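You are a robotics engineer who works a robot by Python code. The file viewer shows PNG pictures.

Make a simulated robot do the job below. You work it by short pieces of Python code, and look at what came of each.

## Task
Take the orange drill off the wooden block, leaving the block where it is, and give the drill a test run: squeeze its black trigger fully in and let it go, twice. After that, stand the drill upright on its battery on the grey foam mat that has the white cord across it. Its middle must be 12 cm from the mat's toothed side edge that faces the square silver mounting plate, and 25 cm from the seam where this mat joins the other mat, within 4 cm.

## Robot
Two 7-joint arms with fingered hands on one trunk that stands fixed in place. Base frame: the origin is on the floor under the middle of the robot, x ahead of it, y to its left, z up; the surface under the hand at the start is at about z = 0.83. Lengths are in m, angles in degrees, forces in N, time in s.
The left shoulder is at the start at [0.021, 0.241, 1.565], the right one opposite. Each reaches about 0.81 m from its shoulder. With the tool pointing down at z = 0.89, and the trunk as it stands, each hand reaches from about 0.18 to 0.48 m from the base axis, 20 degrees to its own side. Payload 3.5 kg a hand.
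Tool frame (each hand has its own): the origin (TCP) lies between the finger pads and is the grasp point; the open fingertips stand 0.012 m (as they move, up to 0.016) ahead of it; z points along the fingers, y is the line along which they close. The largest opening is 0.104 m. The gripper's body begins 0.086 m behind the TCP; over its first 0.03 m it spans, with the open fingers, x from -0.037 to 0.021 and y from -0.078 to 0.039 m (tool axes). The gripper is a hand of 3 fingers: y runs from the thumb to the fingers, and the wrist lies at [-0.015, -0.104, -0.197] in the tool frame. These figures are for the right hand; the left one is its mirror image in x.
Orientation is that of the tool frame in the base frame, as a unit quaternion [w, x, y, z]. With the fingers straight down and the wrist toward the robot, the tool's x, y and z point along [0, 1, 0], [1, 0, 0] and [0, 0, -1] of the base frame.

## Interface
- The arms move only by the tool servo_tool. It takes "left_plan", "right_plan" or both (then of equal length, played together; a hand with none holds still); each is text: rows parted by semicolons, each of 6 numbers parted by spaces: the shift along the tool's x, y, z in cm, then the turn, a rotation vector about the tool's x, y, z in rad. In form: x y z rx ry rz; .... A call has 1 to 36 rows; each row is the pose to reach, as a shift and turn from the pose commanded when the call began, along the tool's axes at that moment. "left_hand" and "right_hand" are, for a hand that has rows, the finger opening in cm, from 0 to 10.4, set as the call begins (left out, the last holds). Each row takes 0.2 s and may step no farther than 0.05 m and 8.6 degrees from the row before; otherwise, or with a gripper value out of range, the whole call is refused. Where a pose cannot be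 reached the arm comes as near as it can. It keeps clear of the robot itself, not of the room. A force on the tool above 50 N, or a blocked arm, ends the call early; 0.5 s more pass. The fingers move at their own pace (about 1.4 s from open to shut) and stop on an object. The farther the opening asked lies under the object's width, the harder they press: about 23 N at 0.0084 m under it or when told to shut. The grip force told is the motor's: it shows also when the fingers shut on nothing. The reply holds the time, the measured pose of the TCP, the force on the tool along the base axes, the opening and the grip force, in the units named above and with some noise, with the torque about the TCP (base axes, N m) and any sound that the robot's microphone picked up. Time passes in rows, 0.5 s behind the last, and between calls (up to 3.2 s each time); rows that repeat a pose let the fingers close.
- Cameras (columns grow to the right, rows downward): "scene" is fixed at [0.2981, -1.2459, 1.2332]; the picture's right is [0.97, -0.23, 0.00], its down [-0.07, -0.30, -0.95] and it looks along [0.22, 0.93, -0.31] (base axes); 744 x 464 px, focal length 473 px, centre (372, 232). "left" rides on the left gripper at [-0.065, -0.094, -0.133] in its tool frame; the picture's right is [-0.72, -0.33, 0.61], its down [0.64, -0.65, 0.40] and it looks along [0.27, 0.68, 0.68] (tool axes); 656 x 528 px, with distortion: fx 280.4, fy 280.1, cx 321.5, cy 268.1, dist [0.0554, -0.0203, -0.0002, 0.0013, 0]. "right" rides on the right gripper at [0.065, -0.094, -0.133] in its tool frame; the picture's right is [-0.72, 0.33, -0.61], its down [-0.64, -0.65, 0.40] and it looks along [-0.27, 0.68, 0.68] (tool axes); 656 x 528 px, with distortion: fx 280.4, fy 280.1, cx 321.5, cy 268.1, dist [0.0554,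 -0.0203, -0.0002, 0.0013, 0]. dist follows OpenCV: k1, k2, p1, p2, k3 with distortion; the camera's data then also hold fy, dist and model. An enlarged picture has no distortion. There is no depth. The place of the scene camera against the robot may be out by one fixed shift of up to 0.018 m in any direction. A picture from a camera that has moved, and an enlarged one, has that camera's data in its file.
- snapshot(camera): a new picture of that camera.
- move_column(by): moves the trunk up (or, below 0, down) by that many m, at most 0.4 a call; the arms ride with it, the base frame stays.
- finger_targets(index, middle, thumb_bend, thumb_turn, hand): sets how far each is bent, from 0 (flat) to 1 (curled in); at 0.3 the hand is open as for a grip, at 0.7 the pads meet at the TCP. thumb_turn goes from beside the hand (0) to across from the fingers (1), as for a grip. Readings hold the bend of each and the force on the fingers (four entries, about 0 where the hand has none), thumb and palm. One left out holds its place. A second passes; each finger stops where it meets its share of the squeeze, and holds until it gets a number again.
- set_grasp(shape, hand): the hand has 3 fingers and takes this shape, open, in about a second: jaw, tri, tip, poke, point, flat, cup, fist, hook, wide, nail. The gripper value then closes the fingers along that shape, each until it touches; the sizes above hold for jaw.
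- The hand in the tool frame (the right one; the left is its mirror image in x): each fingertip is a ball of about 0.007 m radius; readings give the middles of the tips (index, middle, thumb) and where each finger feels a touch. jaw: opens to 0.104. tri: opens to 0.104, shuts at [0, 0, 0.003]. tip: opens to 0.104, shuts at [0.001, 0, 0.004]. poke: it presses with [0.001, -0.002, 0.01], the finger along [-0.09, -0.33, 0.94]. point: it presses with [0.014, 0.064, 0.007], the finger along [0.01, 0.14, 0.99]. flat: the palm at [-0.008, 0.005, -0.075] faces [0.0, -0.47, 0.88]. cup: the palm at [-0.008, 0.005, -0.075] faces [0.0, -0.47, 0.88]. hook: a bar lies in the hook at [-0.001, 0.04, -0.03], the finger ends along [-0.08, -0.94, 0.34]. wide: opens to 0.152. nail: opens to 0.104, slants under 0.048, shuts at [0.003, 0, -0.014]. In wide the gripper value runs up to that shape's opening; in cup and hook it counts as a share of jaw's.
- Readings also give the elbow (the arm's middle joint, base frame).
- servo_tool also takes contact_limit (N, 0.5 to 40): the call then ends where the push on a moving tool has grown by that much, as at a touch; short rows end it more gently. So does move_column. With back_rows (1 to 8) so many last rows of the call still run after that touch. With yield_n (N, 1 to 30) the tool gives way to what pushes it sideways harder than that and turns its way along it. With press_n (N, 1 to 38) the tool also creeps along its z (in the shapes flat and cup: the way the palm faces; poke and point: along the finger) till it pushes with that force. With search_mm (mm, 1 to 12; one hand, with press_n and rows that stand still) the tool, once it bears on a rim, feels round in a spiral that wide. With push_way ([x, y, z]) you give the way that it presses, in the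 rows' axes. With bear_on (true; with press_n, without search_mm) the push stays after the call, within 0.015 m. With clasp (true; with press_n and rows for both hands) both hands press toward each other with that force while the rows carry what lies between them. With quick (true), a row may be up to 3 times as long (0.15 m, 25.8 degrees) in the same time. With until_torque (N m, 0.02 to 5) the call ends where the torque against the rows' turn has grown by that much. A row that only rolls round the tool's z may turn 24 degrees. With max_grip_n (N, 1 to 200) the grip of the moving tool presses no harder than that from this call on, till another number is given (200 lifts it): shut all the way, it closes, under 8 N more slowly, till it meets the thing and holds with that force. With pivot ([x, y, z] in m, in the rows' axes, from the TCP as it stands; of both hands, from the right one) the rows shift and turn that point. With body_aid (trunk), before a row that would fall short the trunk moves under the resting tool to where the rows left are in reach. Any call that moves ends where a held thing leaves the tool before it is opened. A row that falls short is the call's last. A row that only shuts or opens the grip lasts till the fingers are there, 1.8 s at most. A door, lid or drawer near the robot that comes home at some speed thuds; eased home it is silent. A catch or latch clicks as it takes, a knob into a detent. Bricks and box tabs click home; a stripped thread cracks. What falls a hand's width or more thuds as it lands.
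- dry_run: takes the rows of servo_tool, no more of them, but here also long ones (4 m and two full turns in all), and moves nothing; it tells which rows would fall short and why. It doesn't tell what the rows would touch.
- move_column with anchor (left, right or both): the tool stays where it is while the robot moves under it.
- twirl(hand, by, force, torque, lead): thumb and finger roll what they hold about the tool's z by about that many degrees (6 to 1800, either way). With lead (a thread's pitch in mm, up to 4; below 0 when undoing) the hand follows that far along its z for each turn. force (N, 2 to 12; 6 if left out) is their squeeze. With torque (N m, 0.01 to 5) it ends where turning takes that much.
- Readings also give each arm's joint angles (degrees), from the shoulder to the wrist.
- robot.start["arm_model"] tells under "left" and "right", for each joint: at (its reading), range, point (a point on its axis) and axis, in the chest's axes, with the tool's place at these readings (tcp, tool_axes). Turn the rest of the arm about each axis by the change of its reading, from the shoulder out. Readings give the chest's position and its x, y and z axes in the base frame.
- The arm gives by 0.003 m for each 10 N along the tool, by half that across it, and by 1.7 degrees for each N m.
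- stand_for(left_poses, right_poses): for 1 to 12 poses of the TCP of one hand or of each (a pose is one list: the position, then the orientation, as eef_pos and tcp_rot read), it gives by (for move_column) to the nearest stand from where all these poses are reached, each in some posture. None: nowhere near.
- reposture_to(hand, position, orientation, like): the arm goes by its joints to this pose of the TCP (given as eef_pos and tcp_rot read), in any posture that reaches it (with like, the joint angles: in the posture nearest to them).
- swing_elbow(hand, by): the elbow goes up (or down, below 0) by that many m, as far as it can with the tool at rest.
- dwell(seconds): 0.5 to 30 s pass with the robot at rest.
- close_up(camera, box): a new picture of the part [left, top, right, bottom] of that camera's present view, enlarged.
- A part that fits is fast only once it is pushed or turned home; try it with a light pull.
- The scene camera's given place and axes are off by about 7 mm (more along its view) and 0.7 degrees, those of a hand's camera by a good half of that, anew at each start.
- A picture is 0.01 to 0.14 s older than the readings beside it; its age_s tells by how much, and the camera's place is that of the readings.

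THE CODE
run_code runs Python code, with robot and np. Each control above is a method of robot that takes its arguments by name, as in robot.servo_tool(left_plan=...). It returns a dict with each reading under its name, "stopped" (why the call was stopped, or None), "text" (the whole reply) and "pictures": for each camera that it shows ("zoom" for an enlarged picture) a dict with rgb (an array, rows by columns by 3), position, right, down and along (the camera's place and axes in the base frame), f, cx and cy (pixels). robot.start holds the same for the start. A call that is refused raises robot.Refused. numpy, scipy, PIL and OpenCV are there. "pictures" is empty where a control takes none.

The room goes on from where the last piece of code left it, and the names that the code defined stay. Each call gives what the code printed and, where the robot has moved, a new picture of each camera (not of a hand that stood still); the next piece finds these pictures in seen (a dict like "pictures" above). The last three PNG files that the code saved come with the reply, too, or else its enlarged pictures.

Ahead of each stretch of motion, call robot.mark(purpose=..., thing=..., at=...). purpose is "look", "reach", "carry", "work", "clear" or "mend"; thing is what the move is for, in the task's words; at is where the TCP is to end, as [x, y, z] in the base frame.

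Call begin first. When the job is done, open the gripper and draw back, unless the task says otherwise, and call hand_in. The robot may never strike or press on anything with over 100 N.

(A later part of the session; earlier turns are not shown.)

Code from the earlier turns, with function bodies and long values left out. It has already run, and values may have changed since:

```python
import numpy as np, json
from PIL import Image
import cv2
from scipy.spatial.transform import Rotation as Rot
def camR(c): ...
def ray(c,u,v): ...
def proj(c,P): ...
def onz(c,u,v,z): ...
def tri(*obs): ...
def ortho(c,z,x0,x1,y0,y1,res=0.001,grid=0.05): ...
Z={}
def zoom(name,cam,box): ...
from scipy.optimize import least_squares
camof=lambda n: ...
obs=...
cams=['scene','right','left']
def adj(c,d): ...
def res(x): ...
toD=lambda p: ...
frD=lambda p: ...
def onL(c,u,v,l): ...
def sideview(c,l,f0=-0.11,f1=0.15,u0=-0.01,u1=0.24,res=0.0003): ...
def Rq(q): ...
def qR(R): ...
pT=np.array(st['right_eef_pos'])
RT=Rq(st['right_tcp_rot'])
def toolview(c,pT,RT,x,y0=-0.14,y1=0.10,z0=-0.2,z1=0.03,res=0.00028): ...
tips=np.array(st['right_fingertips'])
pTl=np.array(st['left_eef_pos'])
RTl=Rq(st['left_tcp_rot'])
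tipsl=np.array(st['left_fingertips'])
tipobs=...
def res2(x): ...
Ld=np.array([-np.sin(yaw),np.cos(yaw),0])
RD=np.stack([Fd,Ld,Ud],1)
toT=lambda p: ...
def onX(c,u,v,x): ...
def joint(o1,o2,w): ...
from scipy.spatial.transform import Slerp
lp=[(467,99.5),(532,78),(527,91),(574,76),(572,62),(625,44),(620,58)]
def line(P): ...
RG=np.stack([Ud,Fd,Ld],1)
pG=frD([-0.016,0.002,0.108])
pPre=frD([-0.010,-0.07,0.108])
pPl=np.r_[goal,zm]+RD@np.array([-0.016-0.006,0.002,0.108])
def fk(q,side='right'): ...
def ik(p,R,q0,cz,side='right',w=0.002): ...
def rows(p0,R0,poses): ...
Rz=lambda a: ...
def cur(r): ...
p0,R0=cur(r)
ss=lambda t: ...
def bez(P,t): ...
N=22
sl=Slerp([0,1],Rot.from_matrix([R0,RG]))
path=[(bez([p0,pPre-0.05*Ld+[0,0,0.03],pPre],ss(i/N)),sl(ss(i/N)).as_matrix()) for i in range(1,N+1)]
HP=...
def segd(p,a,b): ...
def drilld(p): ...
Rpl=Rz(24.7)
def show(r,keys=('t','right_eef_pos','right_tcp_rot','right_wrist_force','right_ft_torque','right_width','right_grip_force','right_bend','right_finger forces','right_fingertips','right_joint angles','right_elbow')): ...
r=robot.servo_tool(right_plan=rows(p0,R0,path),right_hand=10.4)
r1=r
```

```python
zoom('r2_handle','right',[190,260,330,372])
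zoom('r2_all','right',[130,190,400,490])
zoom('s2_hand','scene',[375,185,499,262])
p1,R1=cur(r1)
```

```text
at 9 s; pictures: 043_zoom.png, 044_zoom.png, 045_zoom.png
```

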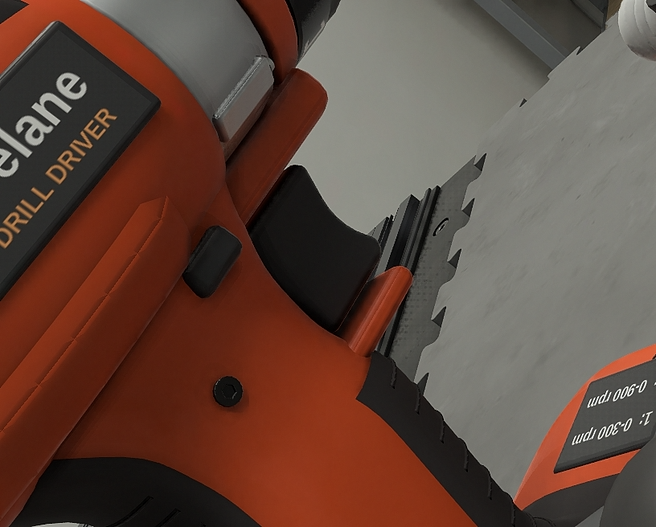

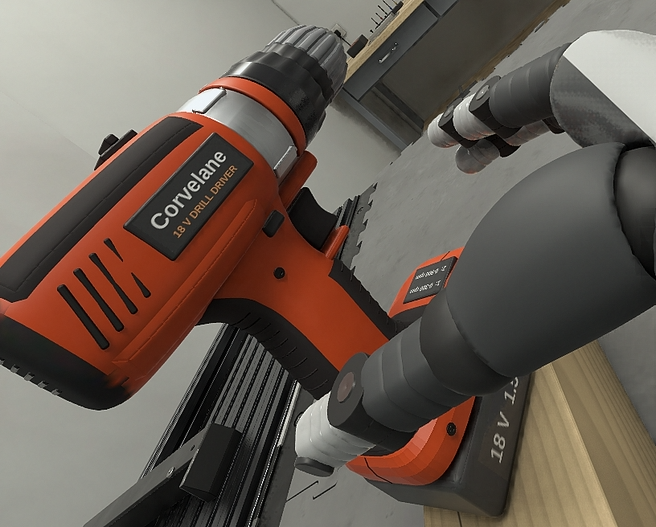

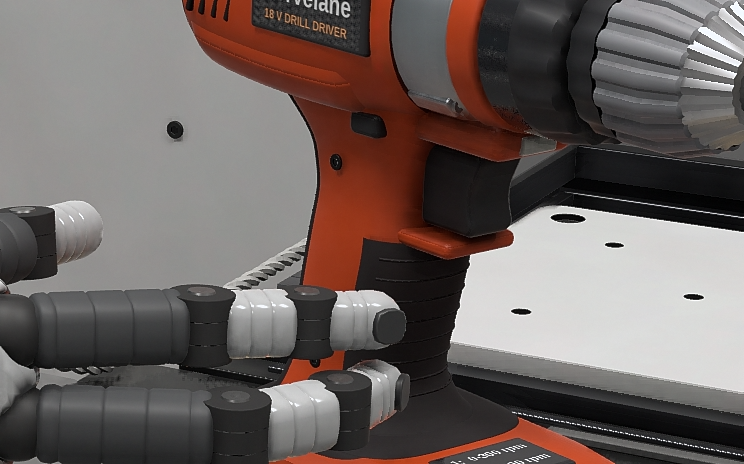

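```python
def adjc(c,d):
    # error given in the camera's own frame
    c=dict(c); R=camR(c); c['position']=np.array(c['position'])+R@d[:3]
    c['right'],c['down'],c['along']=(R@Rot.from_rotvec(d[3:]).as_matrix()).T; return c
obs['screw_u']=[('r2_handle',227.5,391),('s2_hand',336,162),('r2_all',279.5,272.5)]
obs['screw_b']=[('s_batt',167,156),('r_drill',290.5,347.5),('r_handle',171.5,475),('r2_all',451,429)]
obs['screw_h']=[('s_batt',255,60),('r_drill',347,301),('r_handle',296.5,374)]
obs['lab_tf']=[('r2_all',215,133),('s_d2',296,123)]
obs['lab_bf']=[('r2_all',253,165),('s_d2',293,170)]
obs['lab_br']=[('r2_all',167,261),('s_d2',217,150)]
obs['lab_tr']=[('r2_all',125,228),('s_d2',219,106)]
names=list(obs)
poses={'R':(pT,RT,tips),'L':(pTl,RTl,tipsl),'R1':(p1,R1,np.array(r1['right_fingertips']))}
tipobs2=tipobs+[('s2_hand','R1',2,74,229),('s2_hand','R1',0,374,318),('s2_hand','R1',1,377,389)]
X0=np.array([tri(*[(Z[n],u,v) for n,u,v in obs[k]])[0] for k in names])
def res3(x):
    D={c:x[6*i:6*i+6] for i,c in enumerate(cams)}; off=x[18:24].reshape(2,3); X=x[24:].reshape(-1,3); r=[]
    C={n:adjc(Z[n],D[camof(n)]) for n in used}
    for n,h,i,u,v in tipobs2:
        o=(off[0] if i==2 else off[1])*([-1,1,1] if h=='L' else [1,1,1]); pp,RR,tt=poses[h]
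        p=pp+RR@(tt[i]+o); c=C[n]; dist=(p-c['position'])@np.array(c['along'])
        r+=list((proj(c,p)[0]-[u,v])/c['f']*dist/0.001)
    for k,p in zip(names,X):
        for n,u,v in obs[k]:
            r+=list((proj(C[n],p)[0]-[u,v])/2.0)
    r+=list(off.ravel()/0.0015)
    r+=list(D['scene'][:3]/0.010)+list(D['scene'][3:]/np.radians(0.5))
    for c in ('right','left'): r+=list(D[c][:3]/0.004)+list(D[c][3:]/np.radians(0.35))
    zz=[X[names.index(k)][2] for k in ('seam0','bb_near','bb_far')]
    r+=[(zz[0]-zz[1])/0.001,(zz[1]-zz[2])/0.001]
    zz=[X[names.index(k)][2] for k in ('h1','h2','h3','h4','c','a1','a2','a3','a4')]
    r+=list((np.array(zz)-np.mean(zz))/0.001)
    return np.array(r)
used={o[0] for k in obs for o in obs[k]}|{t[0] for t in tipobs2}
sol=least_squares(res3,np.r_[np.zeros(24),X0.ravel()])
DK={c:sol.x[6*i:6*i+6] for i,c in enumerate(cams)}
for c in cams: print(c,DK[c][:3].round(4),np.degrees(DK[c][3:]).round(2))
print('off',sol.x[18:24]); PT=dict(zip(names,sol.x[24:].reshape(-1,3)))
for k in names[11:]: print(k,PT[k].round(4),toD(PT[k]))
print(sol.cost, sol.fun[:26].round(1),np.abs(sol.fun).max())
cov=np.linalg.inv(sol.jac.T@sol.jac); i=24+3*names.index('screw_u'); print(np.sqrt(np.diag(cov)[i:i+3]))
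A={n:adjc(z,DK[camof(n)]) for n,z in Z.items()}
def T2(a,b): p,e=tri((A[a[0]],*a[1:]),(A[b[0]],*b[1:])); return toD(p),e
print('trig top front',T2(('r2_handle',299,166),('s2_hand',484,161)))
print('trig bot front',T2(('r2_handle',378,243),('s2_hand',470,236)))
print('ledge front corner',T2(('r2_handle',403,275),('s2_hand',446,250)))
print('guard front corner',T2(('r2_handle',324,103),('s2_hand',497,161)))
Image.fromarray(sideview(A['r2_handle'],-0.008,-0.06,0.05,0.07,0.16,0.000125)).save('side0.png')
Image.fromarray(sideview(A['r2_all'],0.0,-0.08,0.06,0.04,0.16,0.00016)).save('side1.png')
```

```text
scene [-0.0027 -0.0003  0.0178] [ 0.61 -0.24  0.31]
right [ 0.0031 -0.0037  0.0007] [ 0.02 -0.11 -0.22]
left [-0.0054 -0.0018  0.0062] [ 0.06 -0.56 -0.16]
off [ 0.0001 -0.0006 -0.0002  0.0001 -0.     -0.0001]
seam0 [ 0.8705 -0.4124  0.83  ] [-0.0445  0.3306 -0.0793]
bt_near [ 0.4734 -0.5436  0.9133] [-0.0593 -0.0873  0.004 ]
bb_near [ 0.4741 -0.5436  0.8303] [-0.059  -0.0867 -0.079 ]
bt_far [ 0.5224 -0.4763  0.9144] [-0.1054 -0.018   0.0051]
bb_far [ 0.5231 -0.4769  0.8303] [-0.1046 -0.0176 -0.079 ]
crack [ 0.5088 -0.4929  0.9135] [-0.0945 -0.0366  0.0042]
screw_h [ 0.5486 -0.5496  0.9808] [-0.0276 -0.0189  0.0715]
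screw_b [ 0.526  -0.5449  0.9538] [-0.0398 -0.0384  0.0445]
screw_u [ 0.5506 -0.5551  1.0367] [-0.0218 -0.019   0.1274]
lab_tf [ 0.5493 -0.5812  1.0888] [ 0.0023 -0.0292  0.1795]
lab_bf [ 0.549  -0.5805  1.0706] [ 0.0015 -0.0292  0.1613]
lab_br [ 0.5325 -0.5376  1.0715] [-0.0444 -0.0298  0.1622]
lab_tr [ 0.5328 -0.5386  1.0883] [-0.0434 -0.0299  0.179 ]
16.938318169356826 [-0.1  0.2  1.   0.4 -0.5 -0.1  0.3 -0.2  0.7 -0.4 -0.5  0.2  0.1 -0.   0.4  0.1  0.9  0.6 -0.4  0.2  0.5 -0.8 -0.3  0.4 -0.6 -1.1] 1.7828616750674298
[0.0011 0.0008 0.0008]
trig top front (array([ 0.0216, -0.0081,  0.1355]), [0.0, 0.0])
trig bot front (array([ 0.019 , -0.009 ,  0.1162]), [0.0006, 0.0006])
ledge front corner (array([ 0.0145, -0.013 ,  0.1113]), [0.0002, 0.0002])
guard front corner (array([ 0.0314, -0.0131,  0.1387]), [0.0003, 0.0003])
at 9 s; pictures: side0.png, side1.png
```

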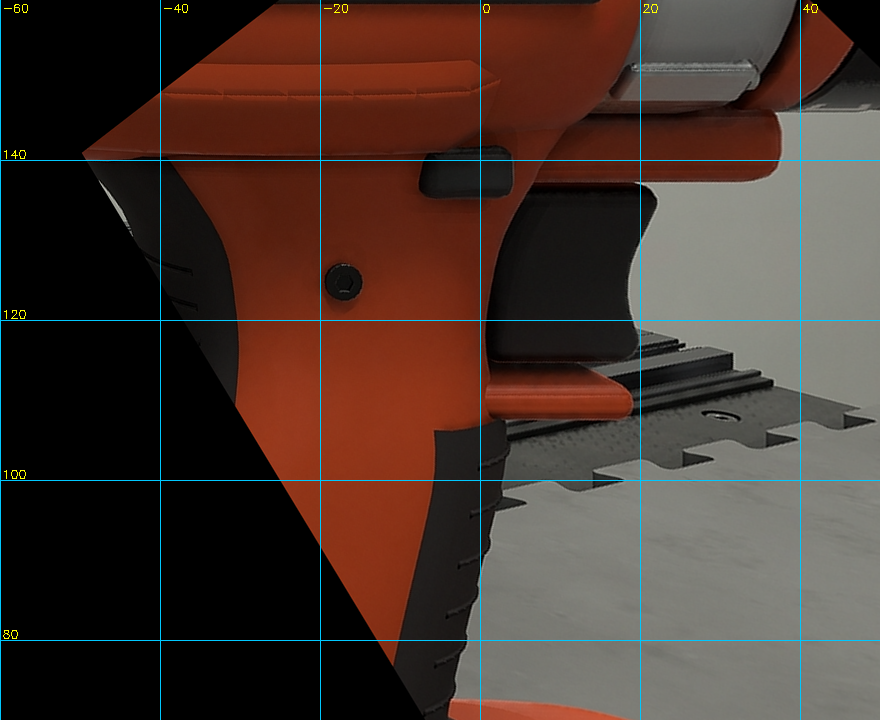

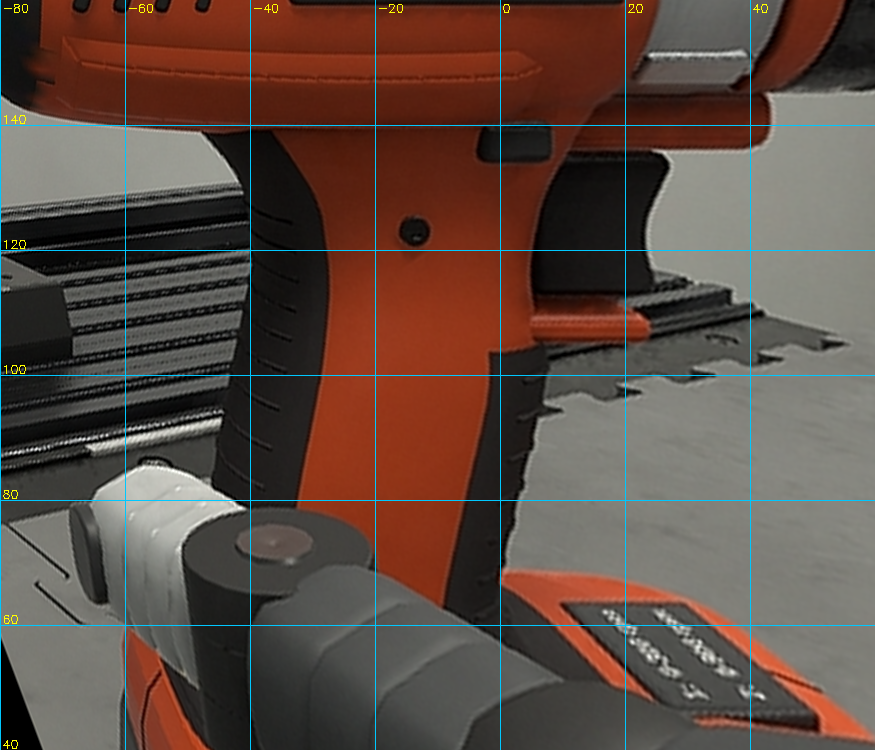

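```python
pG=frD([-0.0175,0.0,0.1120])
p0,R0=cur(r1)
N=8; sl=Slerp([0,1],Rot.from_matrix([R0,RG]))
mid=frD([-0.0165,-0.04,0.1120])
path=[(bez([p0,mid,pG],ss(i/N)),sl(ss(i/N)).as_matrix()) for i in range(1,N+1)]
robot.mark(purpose='reach',thing='orange drill',at=[float(a) for a in pG])
r=robot.servo_tool(right_plan=rows(p0,R0,path))
show(r); r2=r
p2,R2=cur(r)
print(toD(p2), np.degrees(Rot.from_matrix(RG.T@R2).as_rotvec()))
print([toD(p2+R2@t) for t in np.array(r['right_fingertips'])])
zoom('r3_handle','right',[245,215,385,327])
zoom('s3_hand','scene',[390,180,514,257])
```

```text
t: 11.2
right_eef_pos: [0.5691, -0.5532, 1.0195]
right_tcp_rot: [-0.122, 0.697, 0.123, 0.696]
right_wrist_force: [0.6, 0.1, 0.0]
right_ft_torque: [-0.02, 0.01, 0.01]
right_width: 0.1039
right_grip_force: 0.1
right_shape: jaw
right_bend: [0.3, 0.3, 0.3, 0.97]
right_finger forces: [0.1, 0.0, 0.1, 0.0, 0.1, 0.0]
right_fingertips: [[0.0055, 0.0583, 0.0028], [-0.0105, 0.0588, 0.0038], [0.0003, -0.0588, 0.0021]]
right_joint angles: [14.8, 20.4, 31.3, 73.5, 90.7, -17.9, 11.1]
right_elbow: [0.1216, -0.3592, 1.0187]
right joints allow a turn about the tool's z of: [0.0, 0.0]
trunk travel left (down, up): [-0.379, 0.375]
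chest position: [0.0258, 0.0003, 1.2864]
stopped None
[-0.0171 -0.0009  0.1102] [-0.3497 -0.094  -0.0655]
[array([0.0412, 0.0015, 0.1158]), array([0.0417, 0.0025, 0.0998]), array([-0.0759,  0.0015,  0.1104])]
at 11 s; pictures: scene, right, 047_zoom.png, 048_zoom.png
```

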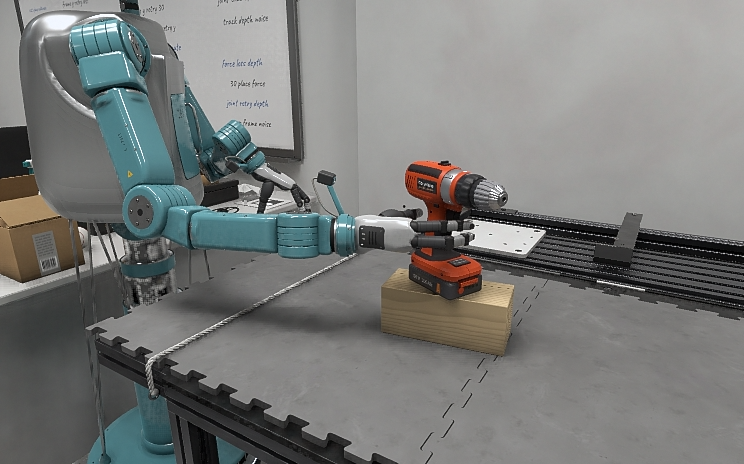

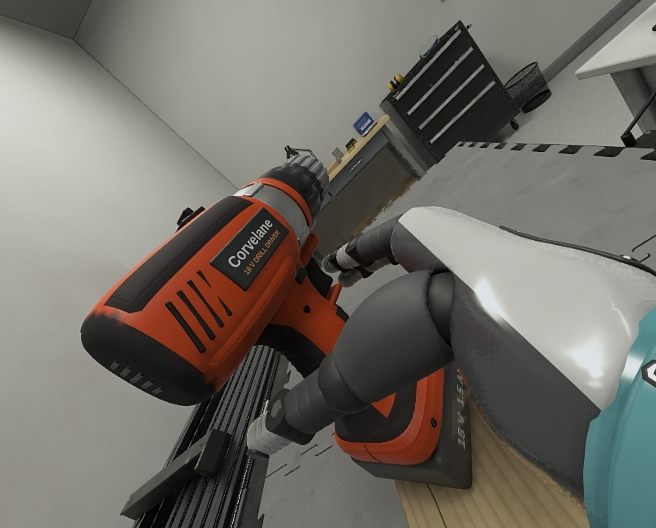

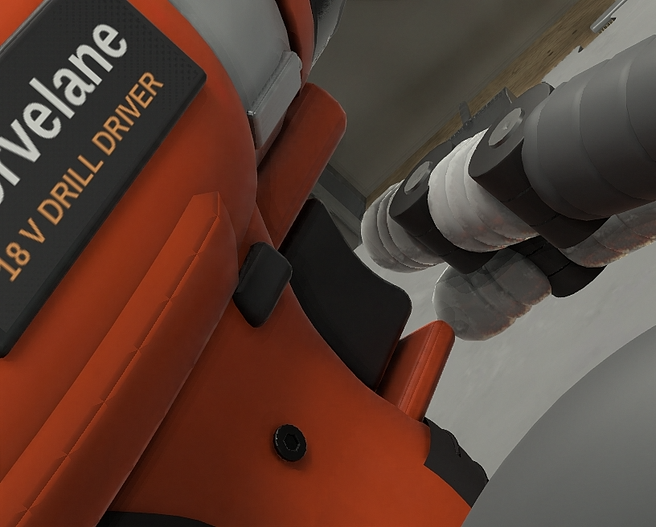

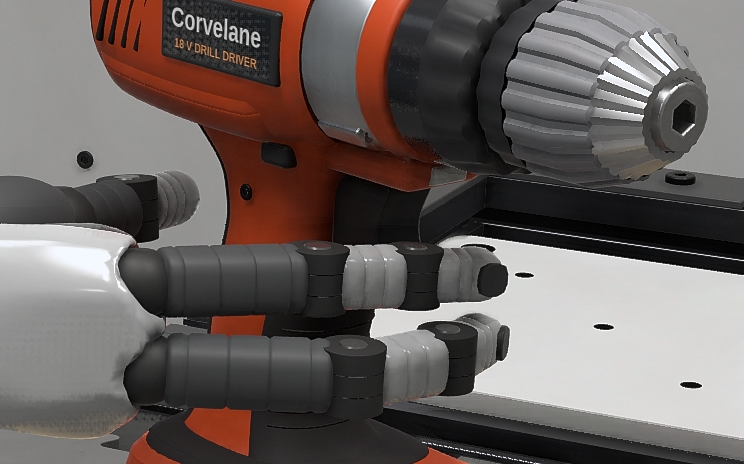

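```python
for n in ('r3_handle','s3_hand'): A[n]=adjc(Z[n],DK[camof(n)])
t2=p2+np.array(r2['right_fingertips'])@R2.T
print(proj(A['s3_hand'],t2),proj(A['r3_handle'],t2))
print('screw pred',proj(A['r3_handle'],PT['screw_u']),'seen (290.5,442.5)', 'label',proj(A['r3_handle'],PT['lab_bf']),'seen (207,78)')
print('screw',T2(('r3_handle',290.5,442.5),('s3_hand',246,192)))
print('index',T2(('r3_handle',403,228),('s3_hand',477,270)))
print('middle',T2(('r3_handle',476,298),('s3_hand',477,341)))
print('ledge',T2(('r3_handle',445,330),('s2_hand',446,250)))
Image.fromarray(sideview(A['r3_handle'],-0.008,-0.04,0.06,0.08,0.16,0.000125)).save('side0.png')
```

```text
[[474.1809 279.4537]
 [474.9908 340.897 ]
 [174.5827 198.8729]] [[ 407.2607  231.8897]
 [ 473.1348  295.3644]
 [  91.2482 1009.4728]]
screw pred [[283.251  442.8432]] seen (290.5,442.5) label [[193.907   85.2427]] seen (207,78)
screw (array([-0.0215, -0.0193,  0.1272]), [0.0004, 0.0004])
index (array([0.0413, 0.0019, 0.1174]), [0.0008, 0.0008])
middle (array([0.0419, 0.0028, 0.0993]), [0.0004, 0.0004])
ledge (array([ 0.0149, -0.0135,  0.1112]), [0.0005, 0.0005])
at 11 s; pictures: side0.png
```

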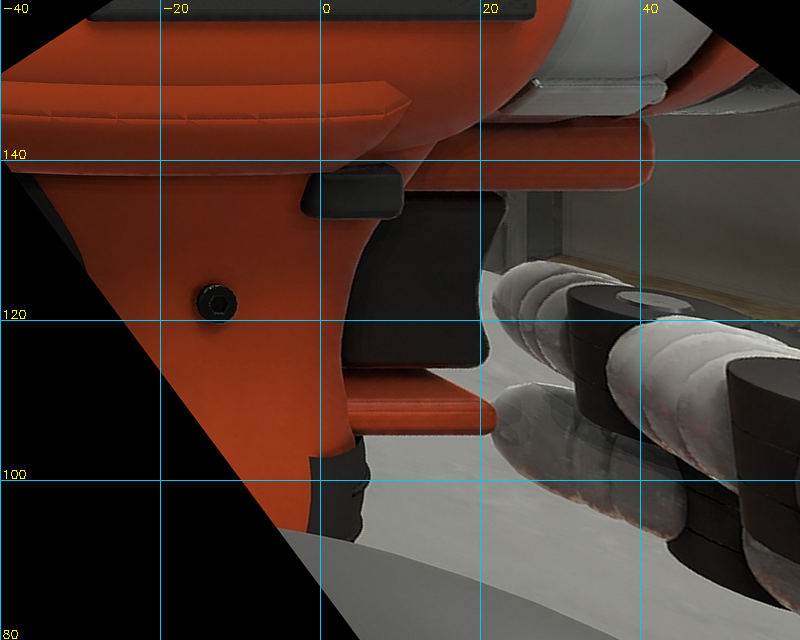

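```python
robot.mark(purpose='reach',thing='orange drill',at=[float(a) for a in p2+[0,0,0.0022]])
r=robot.servo_tool(right_plan='0.22 0 0.05 0 0 0')
p3,R3=cur(r); print(toD(p3), np.degrees(Rot.from_matrix(RG.T@R3).as_rotvec()), r['right_wrist_force'])
if 0.1112<toD(p3)[2]<0.1132:
    r=robot.finger_targets(middle=0.75,thumb_bend=0.75,hand='right')
    show(r); r3=r
    p3,R3=cur(r)
    print(toD(p3),[toD(p3+R3@t) for t in np.array(r['right_fingertips'])])
    zoom('r4_handle','right',[245,215,385,327])
    zoom('s4_hand','scene',[390,180,514,257])
```

```text
[-0.0168  0.0005  0.1135] [-0.3497 -0.094  -0.0655] [-0.8, 0.3, 1.1]
at 12 s; pictures: scene, right
```

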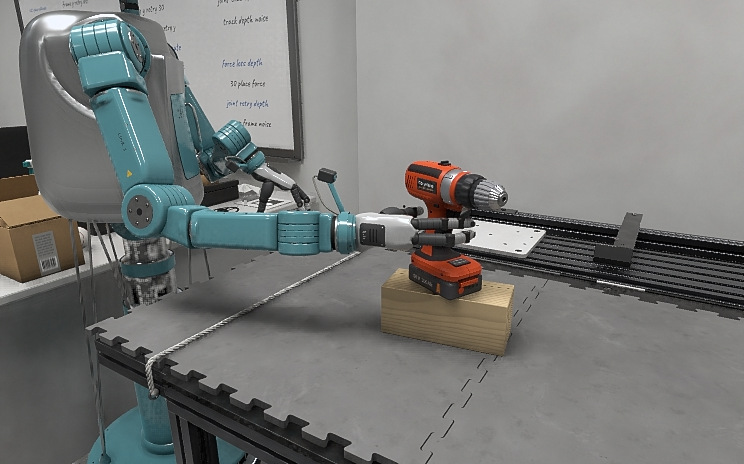

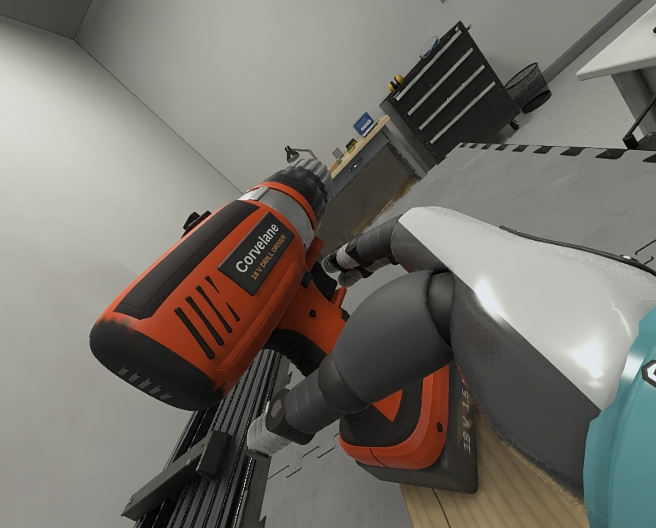

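```python
zoom('r4_handle','right',[245,215,385,327])
zoom('s4_hand','scene',[390,180,514,257])
def shift(a,b,box,m=40):
    x0,y0,x1,y1=box; t=cv2.cvtColor(a[y0:y1,x0:x1],cv2.COLOR_RGB2GRAY); g=cv2.cvtColor(b,cv2.COLOR_RGB2GRAY)
    X0_,Y0_=max(0,x0-m),max(0,y0-m); s=cv2.matchTemplate(g[Y0_:y1+m,X0_:x1+m],t,cv2.TM_CCOEFF_NORMED)
    _,v,_,l=cv2.minMaxLoc(s); return l[0]+X0_-x0,l[1]+Y0_-y0,round(v,3)
print(shift(Z['s3_hand']['rgb'],Z['s4_hand']['rgb'],(300,245,470,310)),shift(Z['s3_hand']['rgb'],Z['s4_hand']['rgb'],(160,10,300,100)))
print('mm per px',0.74/Z['s4_hand']['f']*1000)
print(shift(Z['r3_handle']['rgb'],Z['r4_handle']['rgb'],(265,418,316,468),60))
for n in ('r4_handle','s4_hand'): A[n]=adjc(Z[n],DK[camof(n)])
print(Z['r4_handle']['position']-Z['r3_handle']['position'])
```

```text
(5, -14, 0.961) (0, 0, 0.996)
mm per px 0.2606367990983376
(27, 19, 0.975)
[0.0013 0.0002 0.0046]
at 12 s; pictures: 052_zoom.png, 053_zoom.png
```

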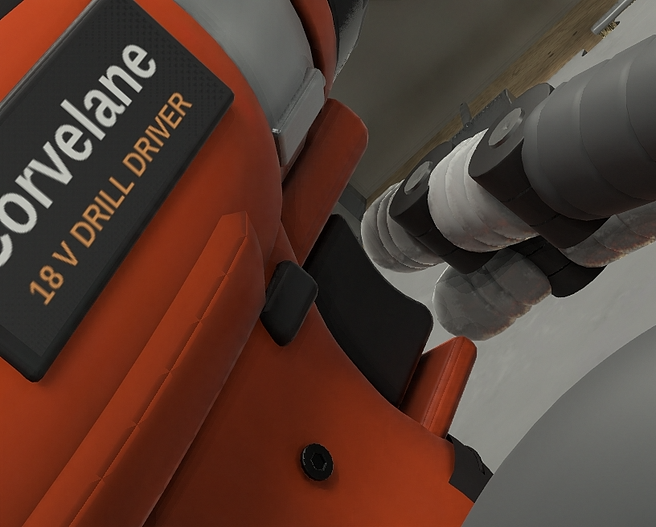

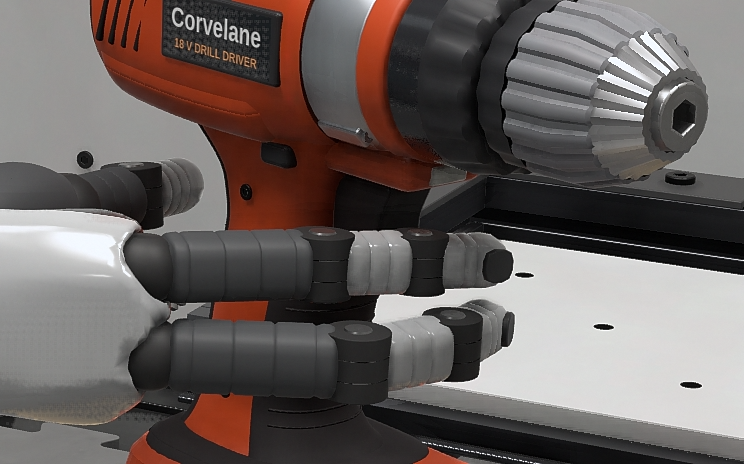

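```python
robot.mark(purpose='reach',thing='orange drill',at=[float(a) for a in p3+[0,0,-0.0013]])
r=robot.servo_tool(right_plan='-0.13 0 0 0 0 0')
p3,R3=cur(r); print(toD(p3), r['right_wrist_force'])
if 0.1108<toD(p3)[2]<0.1134:
    r=robot.finger_targets(middle=0.75,thumb_bend=0.75,hand='right')
    show(r); r3=r
    p3,R3=cur(r)
    print(toD(p3),[toD(p3+R3@t) for t in np.array(r['right_fingertips'])])
    zoom('r5_handle','right',[245,215,385,327])
    zoom('s5_hand','scene',[390,180,514,257])
```

```text
[-0.0167  0.0005  0.1125] [-0.3, -0.5, 0.5]
t: 13.7
right_eef_pos: [0.5701, -0.5516, 1.022]
right_tcp_rot: [-0.122, 0.697, 0.125, 0.695]
right_wrist_force: [-0.5, 1.2, 0.3]
right_mean force: [-0.23, 0.91, 0.14]
right_ft_torque: [-0.11, -0.06, 0.02]
right_width: 0.0638
right_grip_force: 10.6
right_shape: fingers
right_bend: [0.3, 0.52, 0.67, 0.98]
right_finger forces: [1.4, 8.2, 0.1, 0.0, 10.5, 0.0]
right_fingertips: [[0.0054, 0.0587, 0.0027], [-0.0113, 0.0308, 0.0042], [0.0056, -0.0188, 0.0053]]
right_touch: [[0.0081, 0.0472, -0.0126], [-0.0112, 0.0268, 0.0016], [0.0037, -0.0153, 0.0007]]
right_joint angles: [14.8, 20.6, 30.8, 73.8, 89.9, -17.6, 12.1]
right_elbow: [0.1238, -0.3579, 1.0144]
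trunk travel left (down, up): [-0.379, 0.375]
chest position: [0.0259, 0.0003, 1.2864]
stopped None
[-0.0182  0.0006  0.1127] [array([0.0405, 0.0031, 0.1183]), array([0.0126, 0.0046, 0.1015]), array([-0.037 ,  0.0059,  0.1182])]
at 14 s; pictures: scene, right, 056_zoom.png, 057_zoom.png
```

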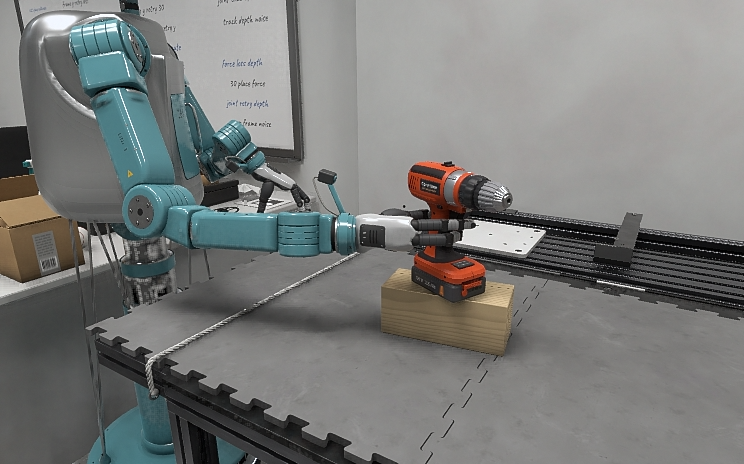

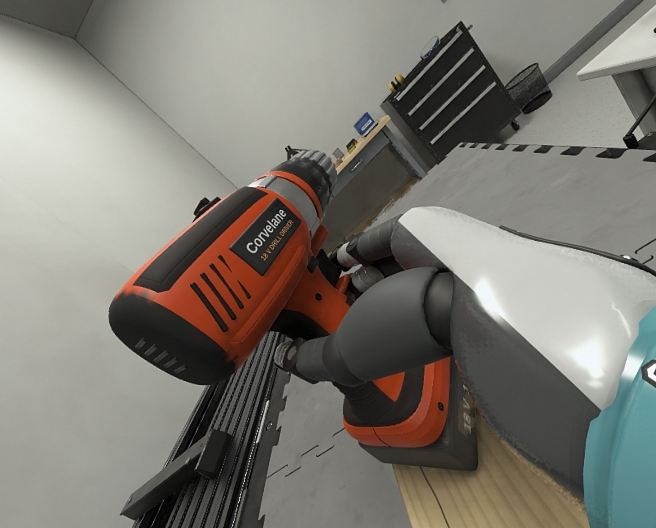

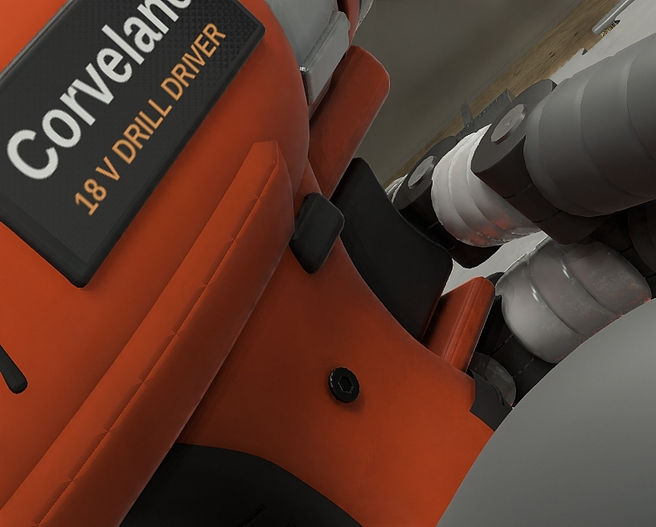

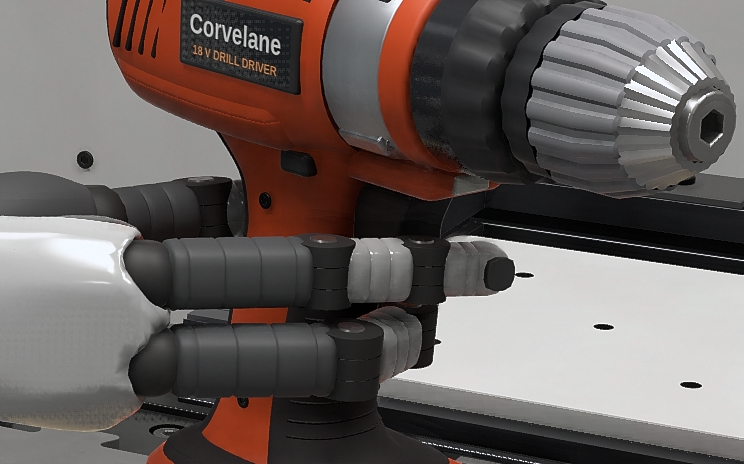

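```python
for n in ('r5_handle','s5_hand'): A[n]=adjc(Z[n],DK[camof(n)])
# model points of the drill in its first pose
PT['chuck']=frD(onL(A['s_handle'],684,86,-0.001))
PT['screw_f']=onz(A['s_batt'],340,239,PT['screw_b'][2])
print(toD(PT['chuck']),toD(PT['screw_f']))
zoom('s5_all','scene',[370,150,560,310]); zoom('r5_all','right',[200,180,490,480])
for n in ('r5_all','s5_all'): A[n]=adjc(Z[n],DK[camof(n)])
def drillpose(ob,x0=None):
    c0=frD([-0.018,0,0.11])
    def f(x):
        R=Rot.from_rotvec(RD@x[3:]).as_matrix()
        return np.concatenate([proj(A[n],c0+RD@x[:3]+R@(PT[k]-c0))[0]-[u,v] for n,k,u,v in ob])
    s=least_squares(f,np.zeros(6) if x0 is None else x0)
    R=Rot.from_rotvec(RD@s.x[3:]).as_matrix()
    print('shift FLU mm',(s.x[:3]*1000).round(1),'turn about FLU deg',np.degrees(s.x[3:]).round(1),'res',np.abs(s.fun).max().round(1))
    return (lambda p:c0+RD@s.x[:3]+R@(np.array(p)-c0)),R
T5,R5=drillpose([('r5_handle','screw_u',343.5,385),('r5_handle','lab_bf',265,28),('r5_handle','lab_br',81,287),('s5_hand','screw_u',265,200),('s5_hand','chuck',713,128),('s5_hand','lab_bf',299,94),('s5_hand','lab_br',181,60),('s5_hand','screw_h',243,402)])
for t in r3['right_touch']: 
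    p=p3+R3@t; c0=frD([-0.018,0,0.11]); print('touch in drill frame',toD(c0+R5.T@(p-T5(c0))))
```

```text
[ 0.105 -0.001  0.17 ] [ 0.0306 -0.0392  0.0445]
shift FLU mm [10.  -1.9  0.3] turn about FLU deg [0.9 0.1 0.1] res 6.8
touch in drill frame [ 0.0188 -0.0101  0.121 ]
touch in drill frame [-0.0014  0.0038  0.1013]
touch in drill frame [-0.0436  0.0034  0.116 ]
at 14 s; pictures: 059_zoom.png, 060_zoom.png
```

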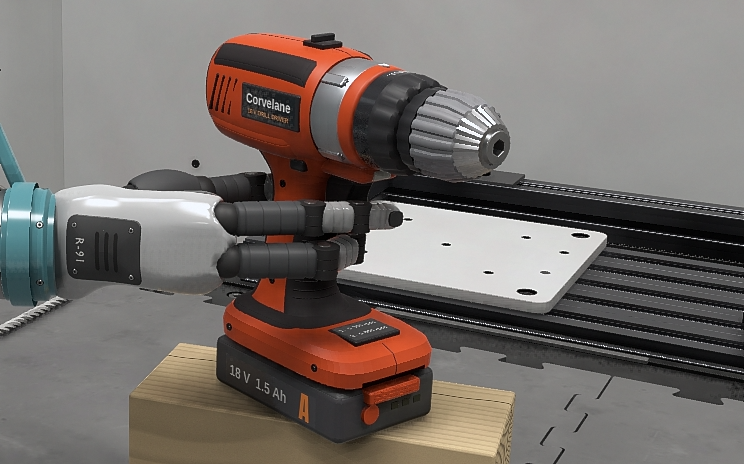

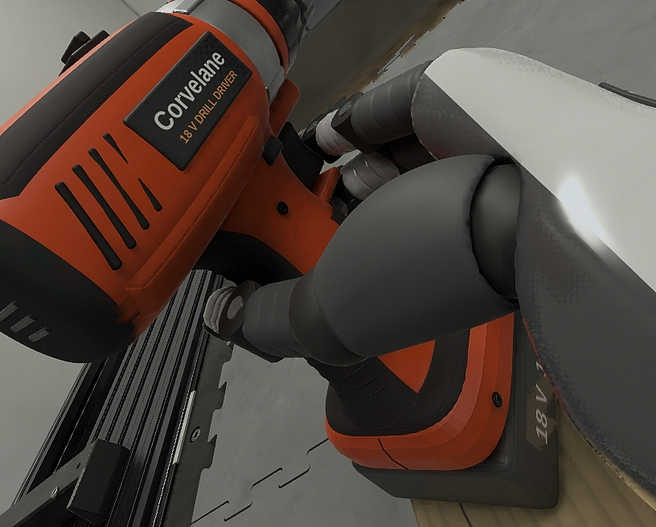

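```python
robot.mark(purpose='carry',thing='orange drill',at=[float(a) for a in p3+[0,0,0.015]])
r=robot.finger_targets(index=0.24,hand='right')
show(r)
if r['right_finger forces'][1]>6 and r['right_finger forces'][4]>6:
    r=robot.servo_tool(right_plan='0.15 0 0 0 0 0; 0.4 0 0 0 0 0; 0.75 0 0 0 0 0; 1.1 0 0 0 0 0; 1.4 0 0 0 0 0; 1.5 0 0 0 0 0')
    show(r); r6=r
    p6,R6=cur(r); print(toD(p6))
    zoom('r6_handle','right',[245,215,385,327])
    zoom('s6_all','scene',[370,150,560,310]); zoom('r6_all','right',[200,180,490,480])
```

```text
t: 14.6
right_eef_pos: [0.5701, -0.5518, 1.0221]
right_tcp_rot: [-0.123, 0.696, 0.124, 0.696]
right_wrist_force: [0.7, 1.0, -0.4]
right_mean force: [0.07, 1.33, 0.0]
right_ft_torque: [-0.09, 0.0, -0.04]
right_width: 0.0725
right_grip_force: 9.5
right_shape: fingers
right_bend: [0.23, 0.52, 0.67, 0.98]
right_finger forces: [0.1, 9.1, 0.0, 0.1, 10.1, 0.0]
right_fingertips: [[0.0072, 0.0684, -0.0008], [-0.0113, 0.0308, 0.0042], [0.0056, -0.0188, 0.0053]]
right_touch: [-, [-0.0113, 0.0265, 0.0028], [0.0039, -0.0153, 0.0017]]
right_joint angles: [14.8, 20.6, 30.9, 73.8, 90.0, -17.6, 12.0]
right_elbow: [0.1238, -0.3579, 1.0144]
trunk travel left (down, up): [-0.379, 0.375]
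chest position: [0.026, 0.0002, 1.2864]
stopped None
t: 16.9
right_eef_pos: [0.5693, -0.5535, 1.0377]
right_tcp_rot: [-0.125, 0.695, 0.121, 0.697]
right_wrist_force: [-0.1, 0.4, -8.6]
right_ft_torque: [0.25, 0.04, -0.02]
right_width: 0.0686
right_grip_force: 12.1
right_shape: fingers
right_bend: [0.26, 0.52, 0.68, 0.98]
right_finger forces: [0.1, 14.2, 0.0, 0.1, 9.5, 0.0]
right_fingertips: [[0.0073, 0.0658, 0.0007], [-0.0131, 0.0311, 0.0044], [0.0054, -0.0172, 0.0055]]
right_touch: [-, [-0.0137, 0.0271, 0.0017], [0.0054, -0.013, 0.0013]]
right_joint angles: [12.8, 23.1, 28.5, 77.4, 82.2, -15.5, 24.7]
right_elbow: [0.1101, -0.3728, 1.0166]
right joints allow a turn about the tool's z of: [0.0, 0.0]
trunk travel left (down, up): [-0.379, 0.375]
chest position: [0.0273, -0.0007, 1.2854]
stopped None
[-0.0167 -0.0008  0.1284]
at 17 s; pictures: scene, right, 063_zoom.png, 064_zoom.png, 065_zoom.png
```

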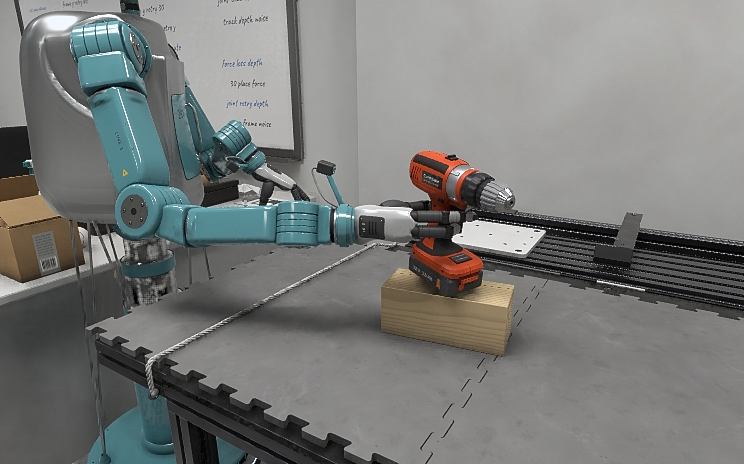

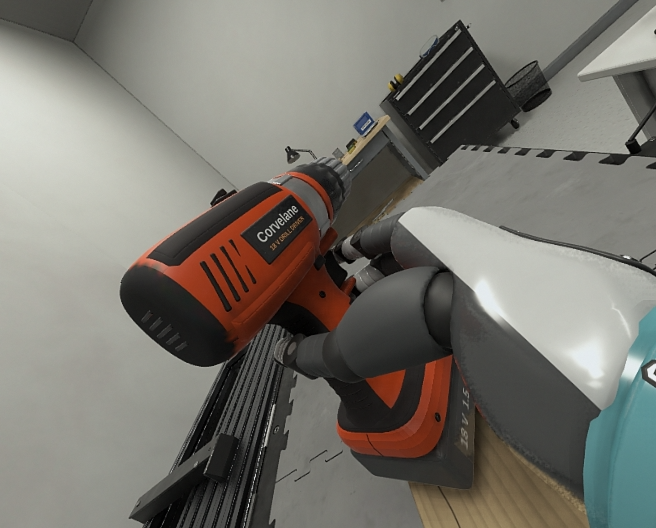

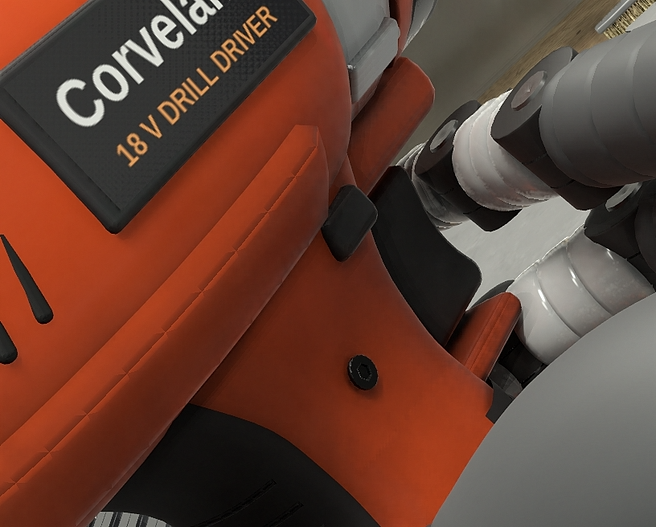

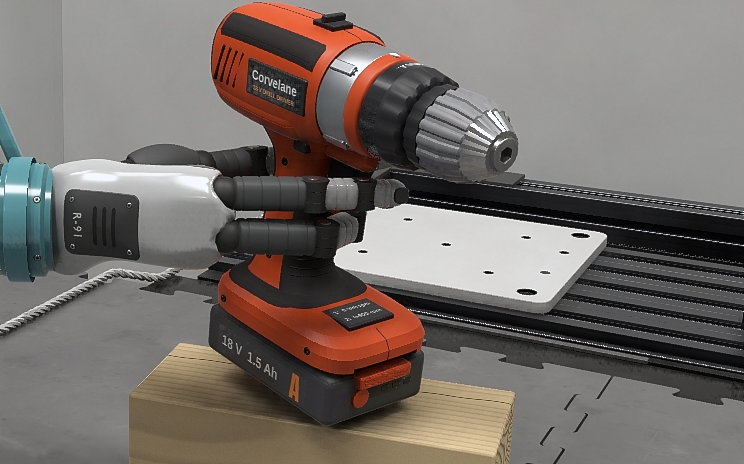

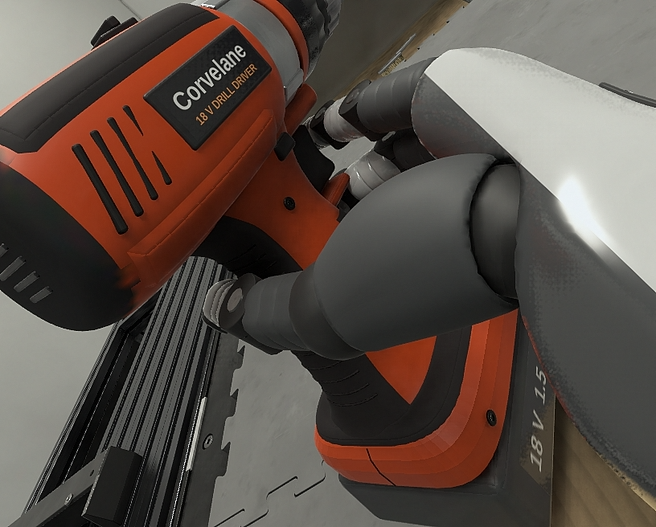

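```python
for n in ('r6_handle','s6_all','r6_all'): A[n]=adjc(Z[n],DK[camof(n)])
T6,Rr6=drillpose([('r6_handle','screw_u',362,372),('r6_handle','lab_br',114,233),('r6_all','screw_b',490.5,418),('r6_all','lab_tr',144,97),('r6_all','lab_tf',213,33),('r6_all','lab_bf',258,64),('s6_all','screw_u',284,162),('s6_all','chuck',507,155),('s6_all','screw_b',224,299),('s6_all','screw_f',306.5,351)])
sole=[frD([f,l,0.0044]) for f in (-0.052,0.046) for l in (-0.034,0.032)]
print([T6(p).round(4) for p in sole])
for t in r6['right_touch'][1:]:
    p=p6+R6@t; c0=frD([-0.018,0,0.11]); print('touch in drill frame',toD(c0+Rr6.T@(p-T6(c0))))
zoom('s6b','scene',[370,150,560,310])
print(shift(Z['s6_all']['rgb'],Z['s6b']['rgb'],(230,40,330,120)),shift(Z['s6_all']['rgb'],Z['s6b']['rgb'],(215,320,310,400)))
zoom('s6c','scene',[395,240,519,317])
```

```text
shift FLU mm [10.1 -4.5 13. ] turn about FLU deg [2.2 5.9 2.5] res 15.0
[array([ 0.5241, -0.5334,  0.9295]), array([ 0.585 , -0.508 ,  0.9321]), array([ 0.562 , -0.6233,  0.9195]), array([ 0.6229, -0.5979,  0.9221])]
touch in drill frame [0.0012 0.0042 0.1033]
touch in drill frame [-0.0405  0.0063  0.1184]
(0, 0, 1.0) (0, 0, 0.999)
at 17 s; pictures: 067_zoom.png, 068_zoom.png
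```

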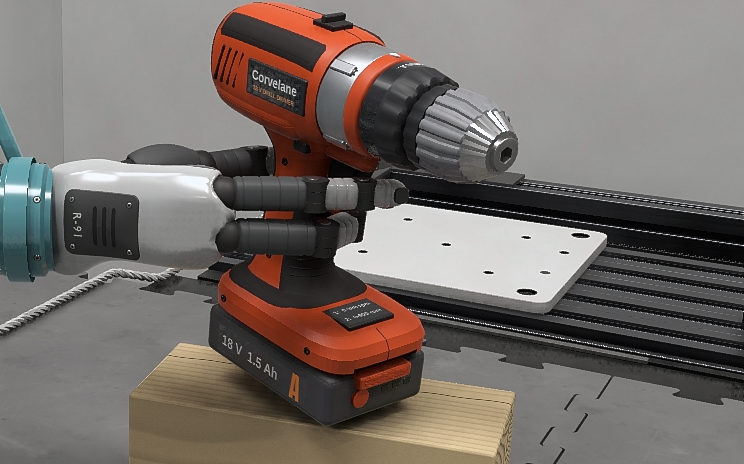

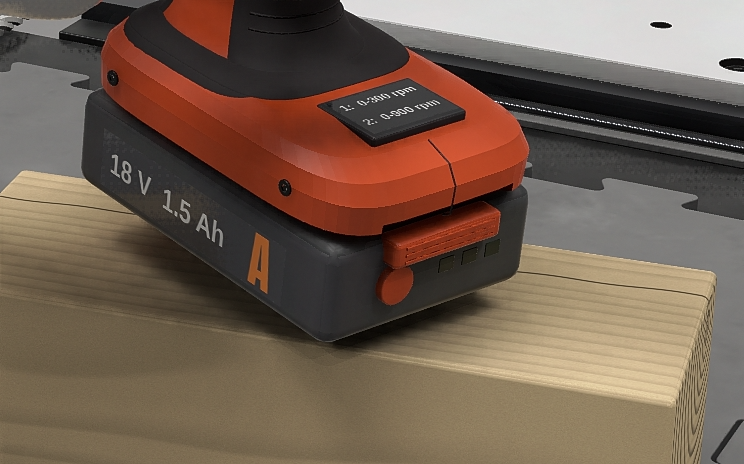

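```python
zm=0.8302; zb2=0.9137
seam=np.array([onz(A['l_plate'],u,v,zm) for u,v in lp]+[onz(A['l_drill'],u,v,zm) for u,v in [(33,340),(101,315),(95,333),(162,311),(162,292),(242,264),(236,283),(316,257),(312,240),(407,205),(400,225),(478,200)]])
tipsE=np.array([onz(A['r_plate'],u,v,zm) for u,v in [(20,349),(44,355),(101,365),(157,375),(208,384),(254,393),(298,399),(338,406),(375,413),(410,419),(443,425),(474,430),(503,435),(542,441),(578,447)]])
rootE=np.array([onz(A['r_plate'],u,v,zm) for u,v in [(44,375),(100,384),(160,393),(208,401),(258,408),(298,415),(341,421),(376,427),(413,432),(444,438),(477,443),(503,447)]])
mt,dt=line(tipsE); mr,dr=line(rootE)
eE=dt*np.sign(dt[1]); nE=np.array([-eE[1],eE[0]]); nE*=-np.sign(nE[0])
sv=(seam[:,:2]-mt)@eE; s_mid=(sv[1:].max()+sv[1:].min())/2; td=(mr-mt)@nE
goal=mt+eE*(s_mid+0.25)+nE*(0.12+0.5*td); print('goal',goal,eE,nE,td)
midD=frD([0.002,-0.001,0.0044])   # middle of the drill, at its sole, in the first pose
def hand_for(T,Rr,ph,Rh,sole_xyz,yaw_deg):
    # hand pose that puts the drill upright, turned by yaw_deg from its first pose, with its sole's middle at sole_xyz
    G=Rz(yaw_deg)@Rr.T
    return np.array(sole_xyz)+G@(ph-T(midD)),G@Rh
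pA,RA=hand_for(T6,Rr6,p6,R6,[goal[0],goal[1],zb2+0.05],24.5)
pB,RB=hand_for(T6,Rr6,p6,R6,[goal[0],goal[1],zm],24.5)
print(pA,pB,RA)
N=20; sl=Slerp([0,1],Rot.from_matrix([R6,RA]))
c1=np.r_[p6[:2],pA[2]]; 
path=[(bez([p6,c1,c1*0.75+pA*0.25,pA],ss(i/N)),sl(ss(i/N)).as_matrix()) for i in range(1,N+1)]
soleH=[R6.T@(T6(p)-p6) for p in sole]
for p,R in path[::2]: print(p,round(min((p+R@s)[2] for s in soleH)-zb2,3))
print(robot.dry_run(right_plan=rows(p6,R6,path+[(pB,RB),(pB-0.1*RB[:,2],RB)]))['text'])
```

```text
goal [ 0.5983 -0.3192] [-0.7039  0.7103] [-0.7103 -0.7039] 0.014393247152705704
[ 0.5815 -0.2948  1.0736] [ 0.5815 -0.2948  0.9401] [[-0.0429  0.6681  0.7428]
 [ 0.094  -0.7375  0.6688]
 [ 0.9946  0.0985 -0.0312]]
[ 0.5693 -0.5535  1.0385] 0.007
[ 0.5693 -0.5528  1.0439] 0.012
[ 0.5695 -0.5485  1.052 ] 0.021
[ 0.5701 -0.5366  1.0603] 0.031
[ 0.5712 -0.5134  1.0668] 0.038
[ 0.5729 -0.4771  1.0708] 0.043
[ 0.5751 -0.4294  1.0728] 0.047
[ 0.5776 -0.3765  1.0735] 0.048
[ 0.5799 -0.3287  1.0736] 0.049
[ 0.5813 -0.299   1.0736] 0.05
every row is in reach
right fingertips at the last pose, as now bent (base frame): [[0.552, -0.41, 0.955], [0.532, -0.383, 0.93], [0.5, -0.345, 0.945]]
at 17 s; pictures: scene
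```

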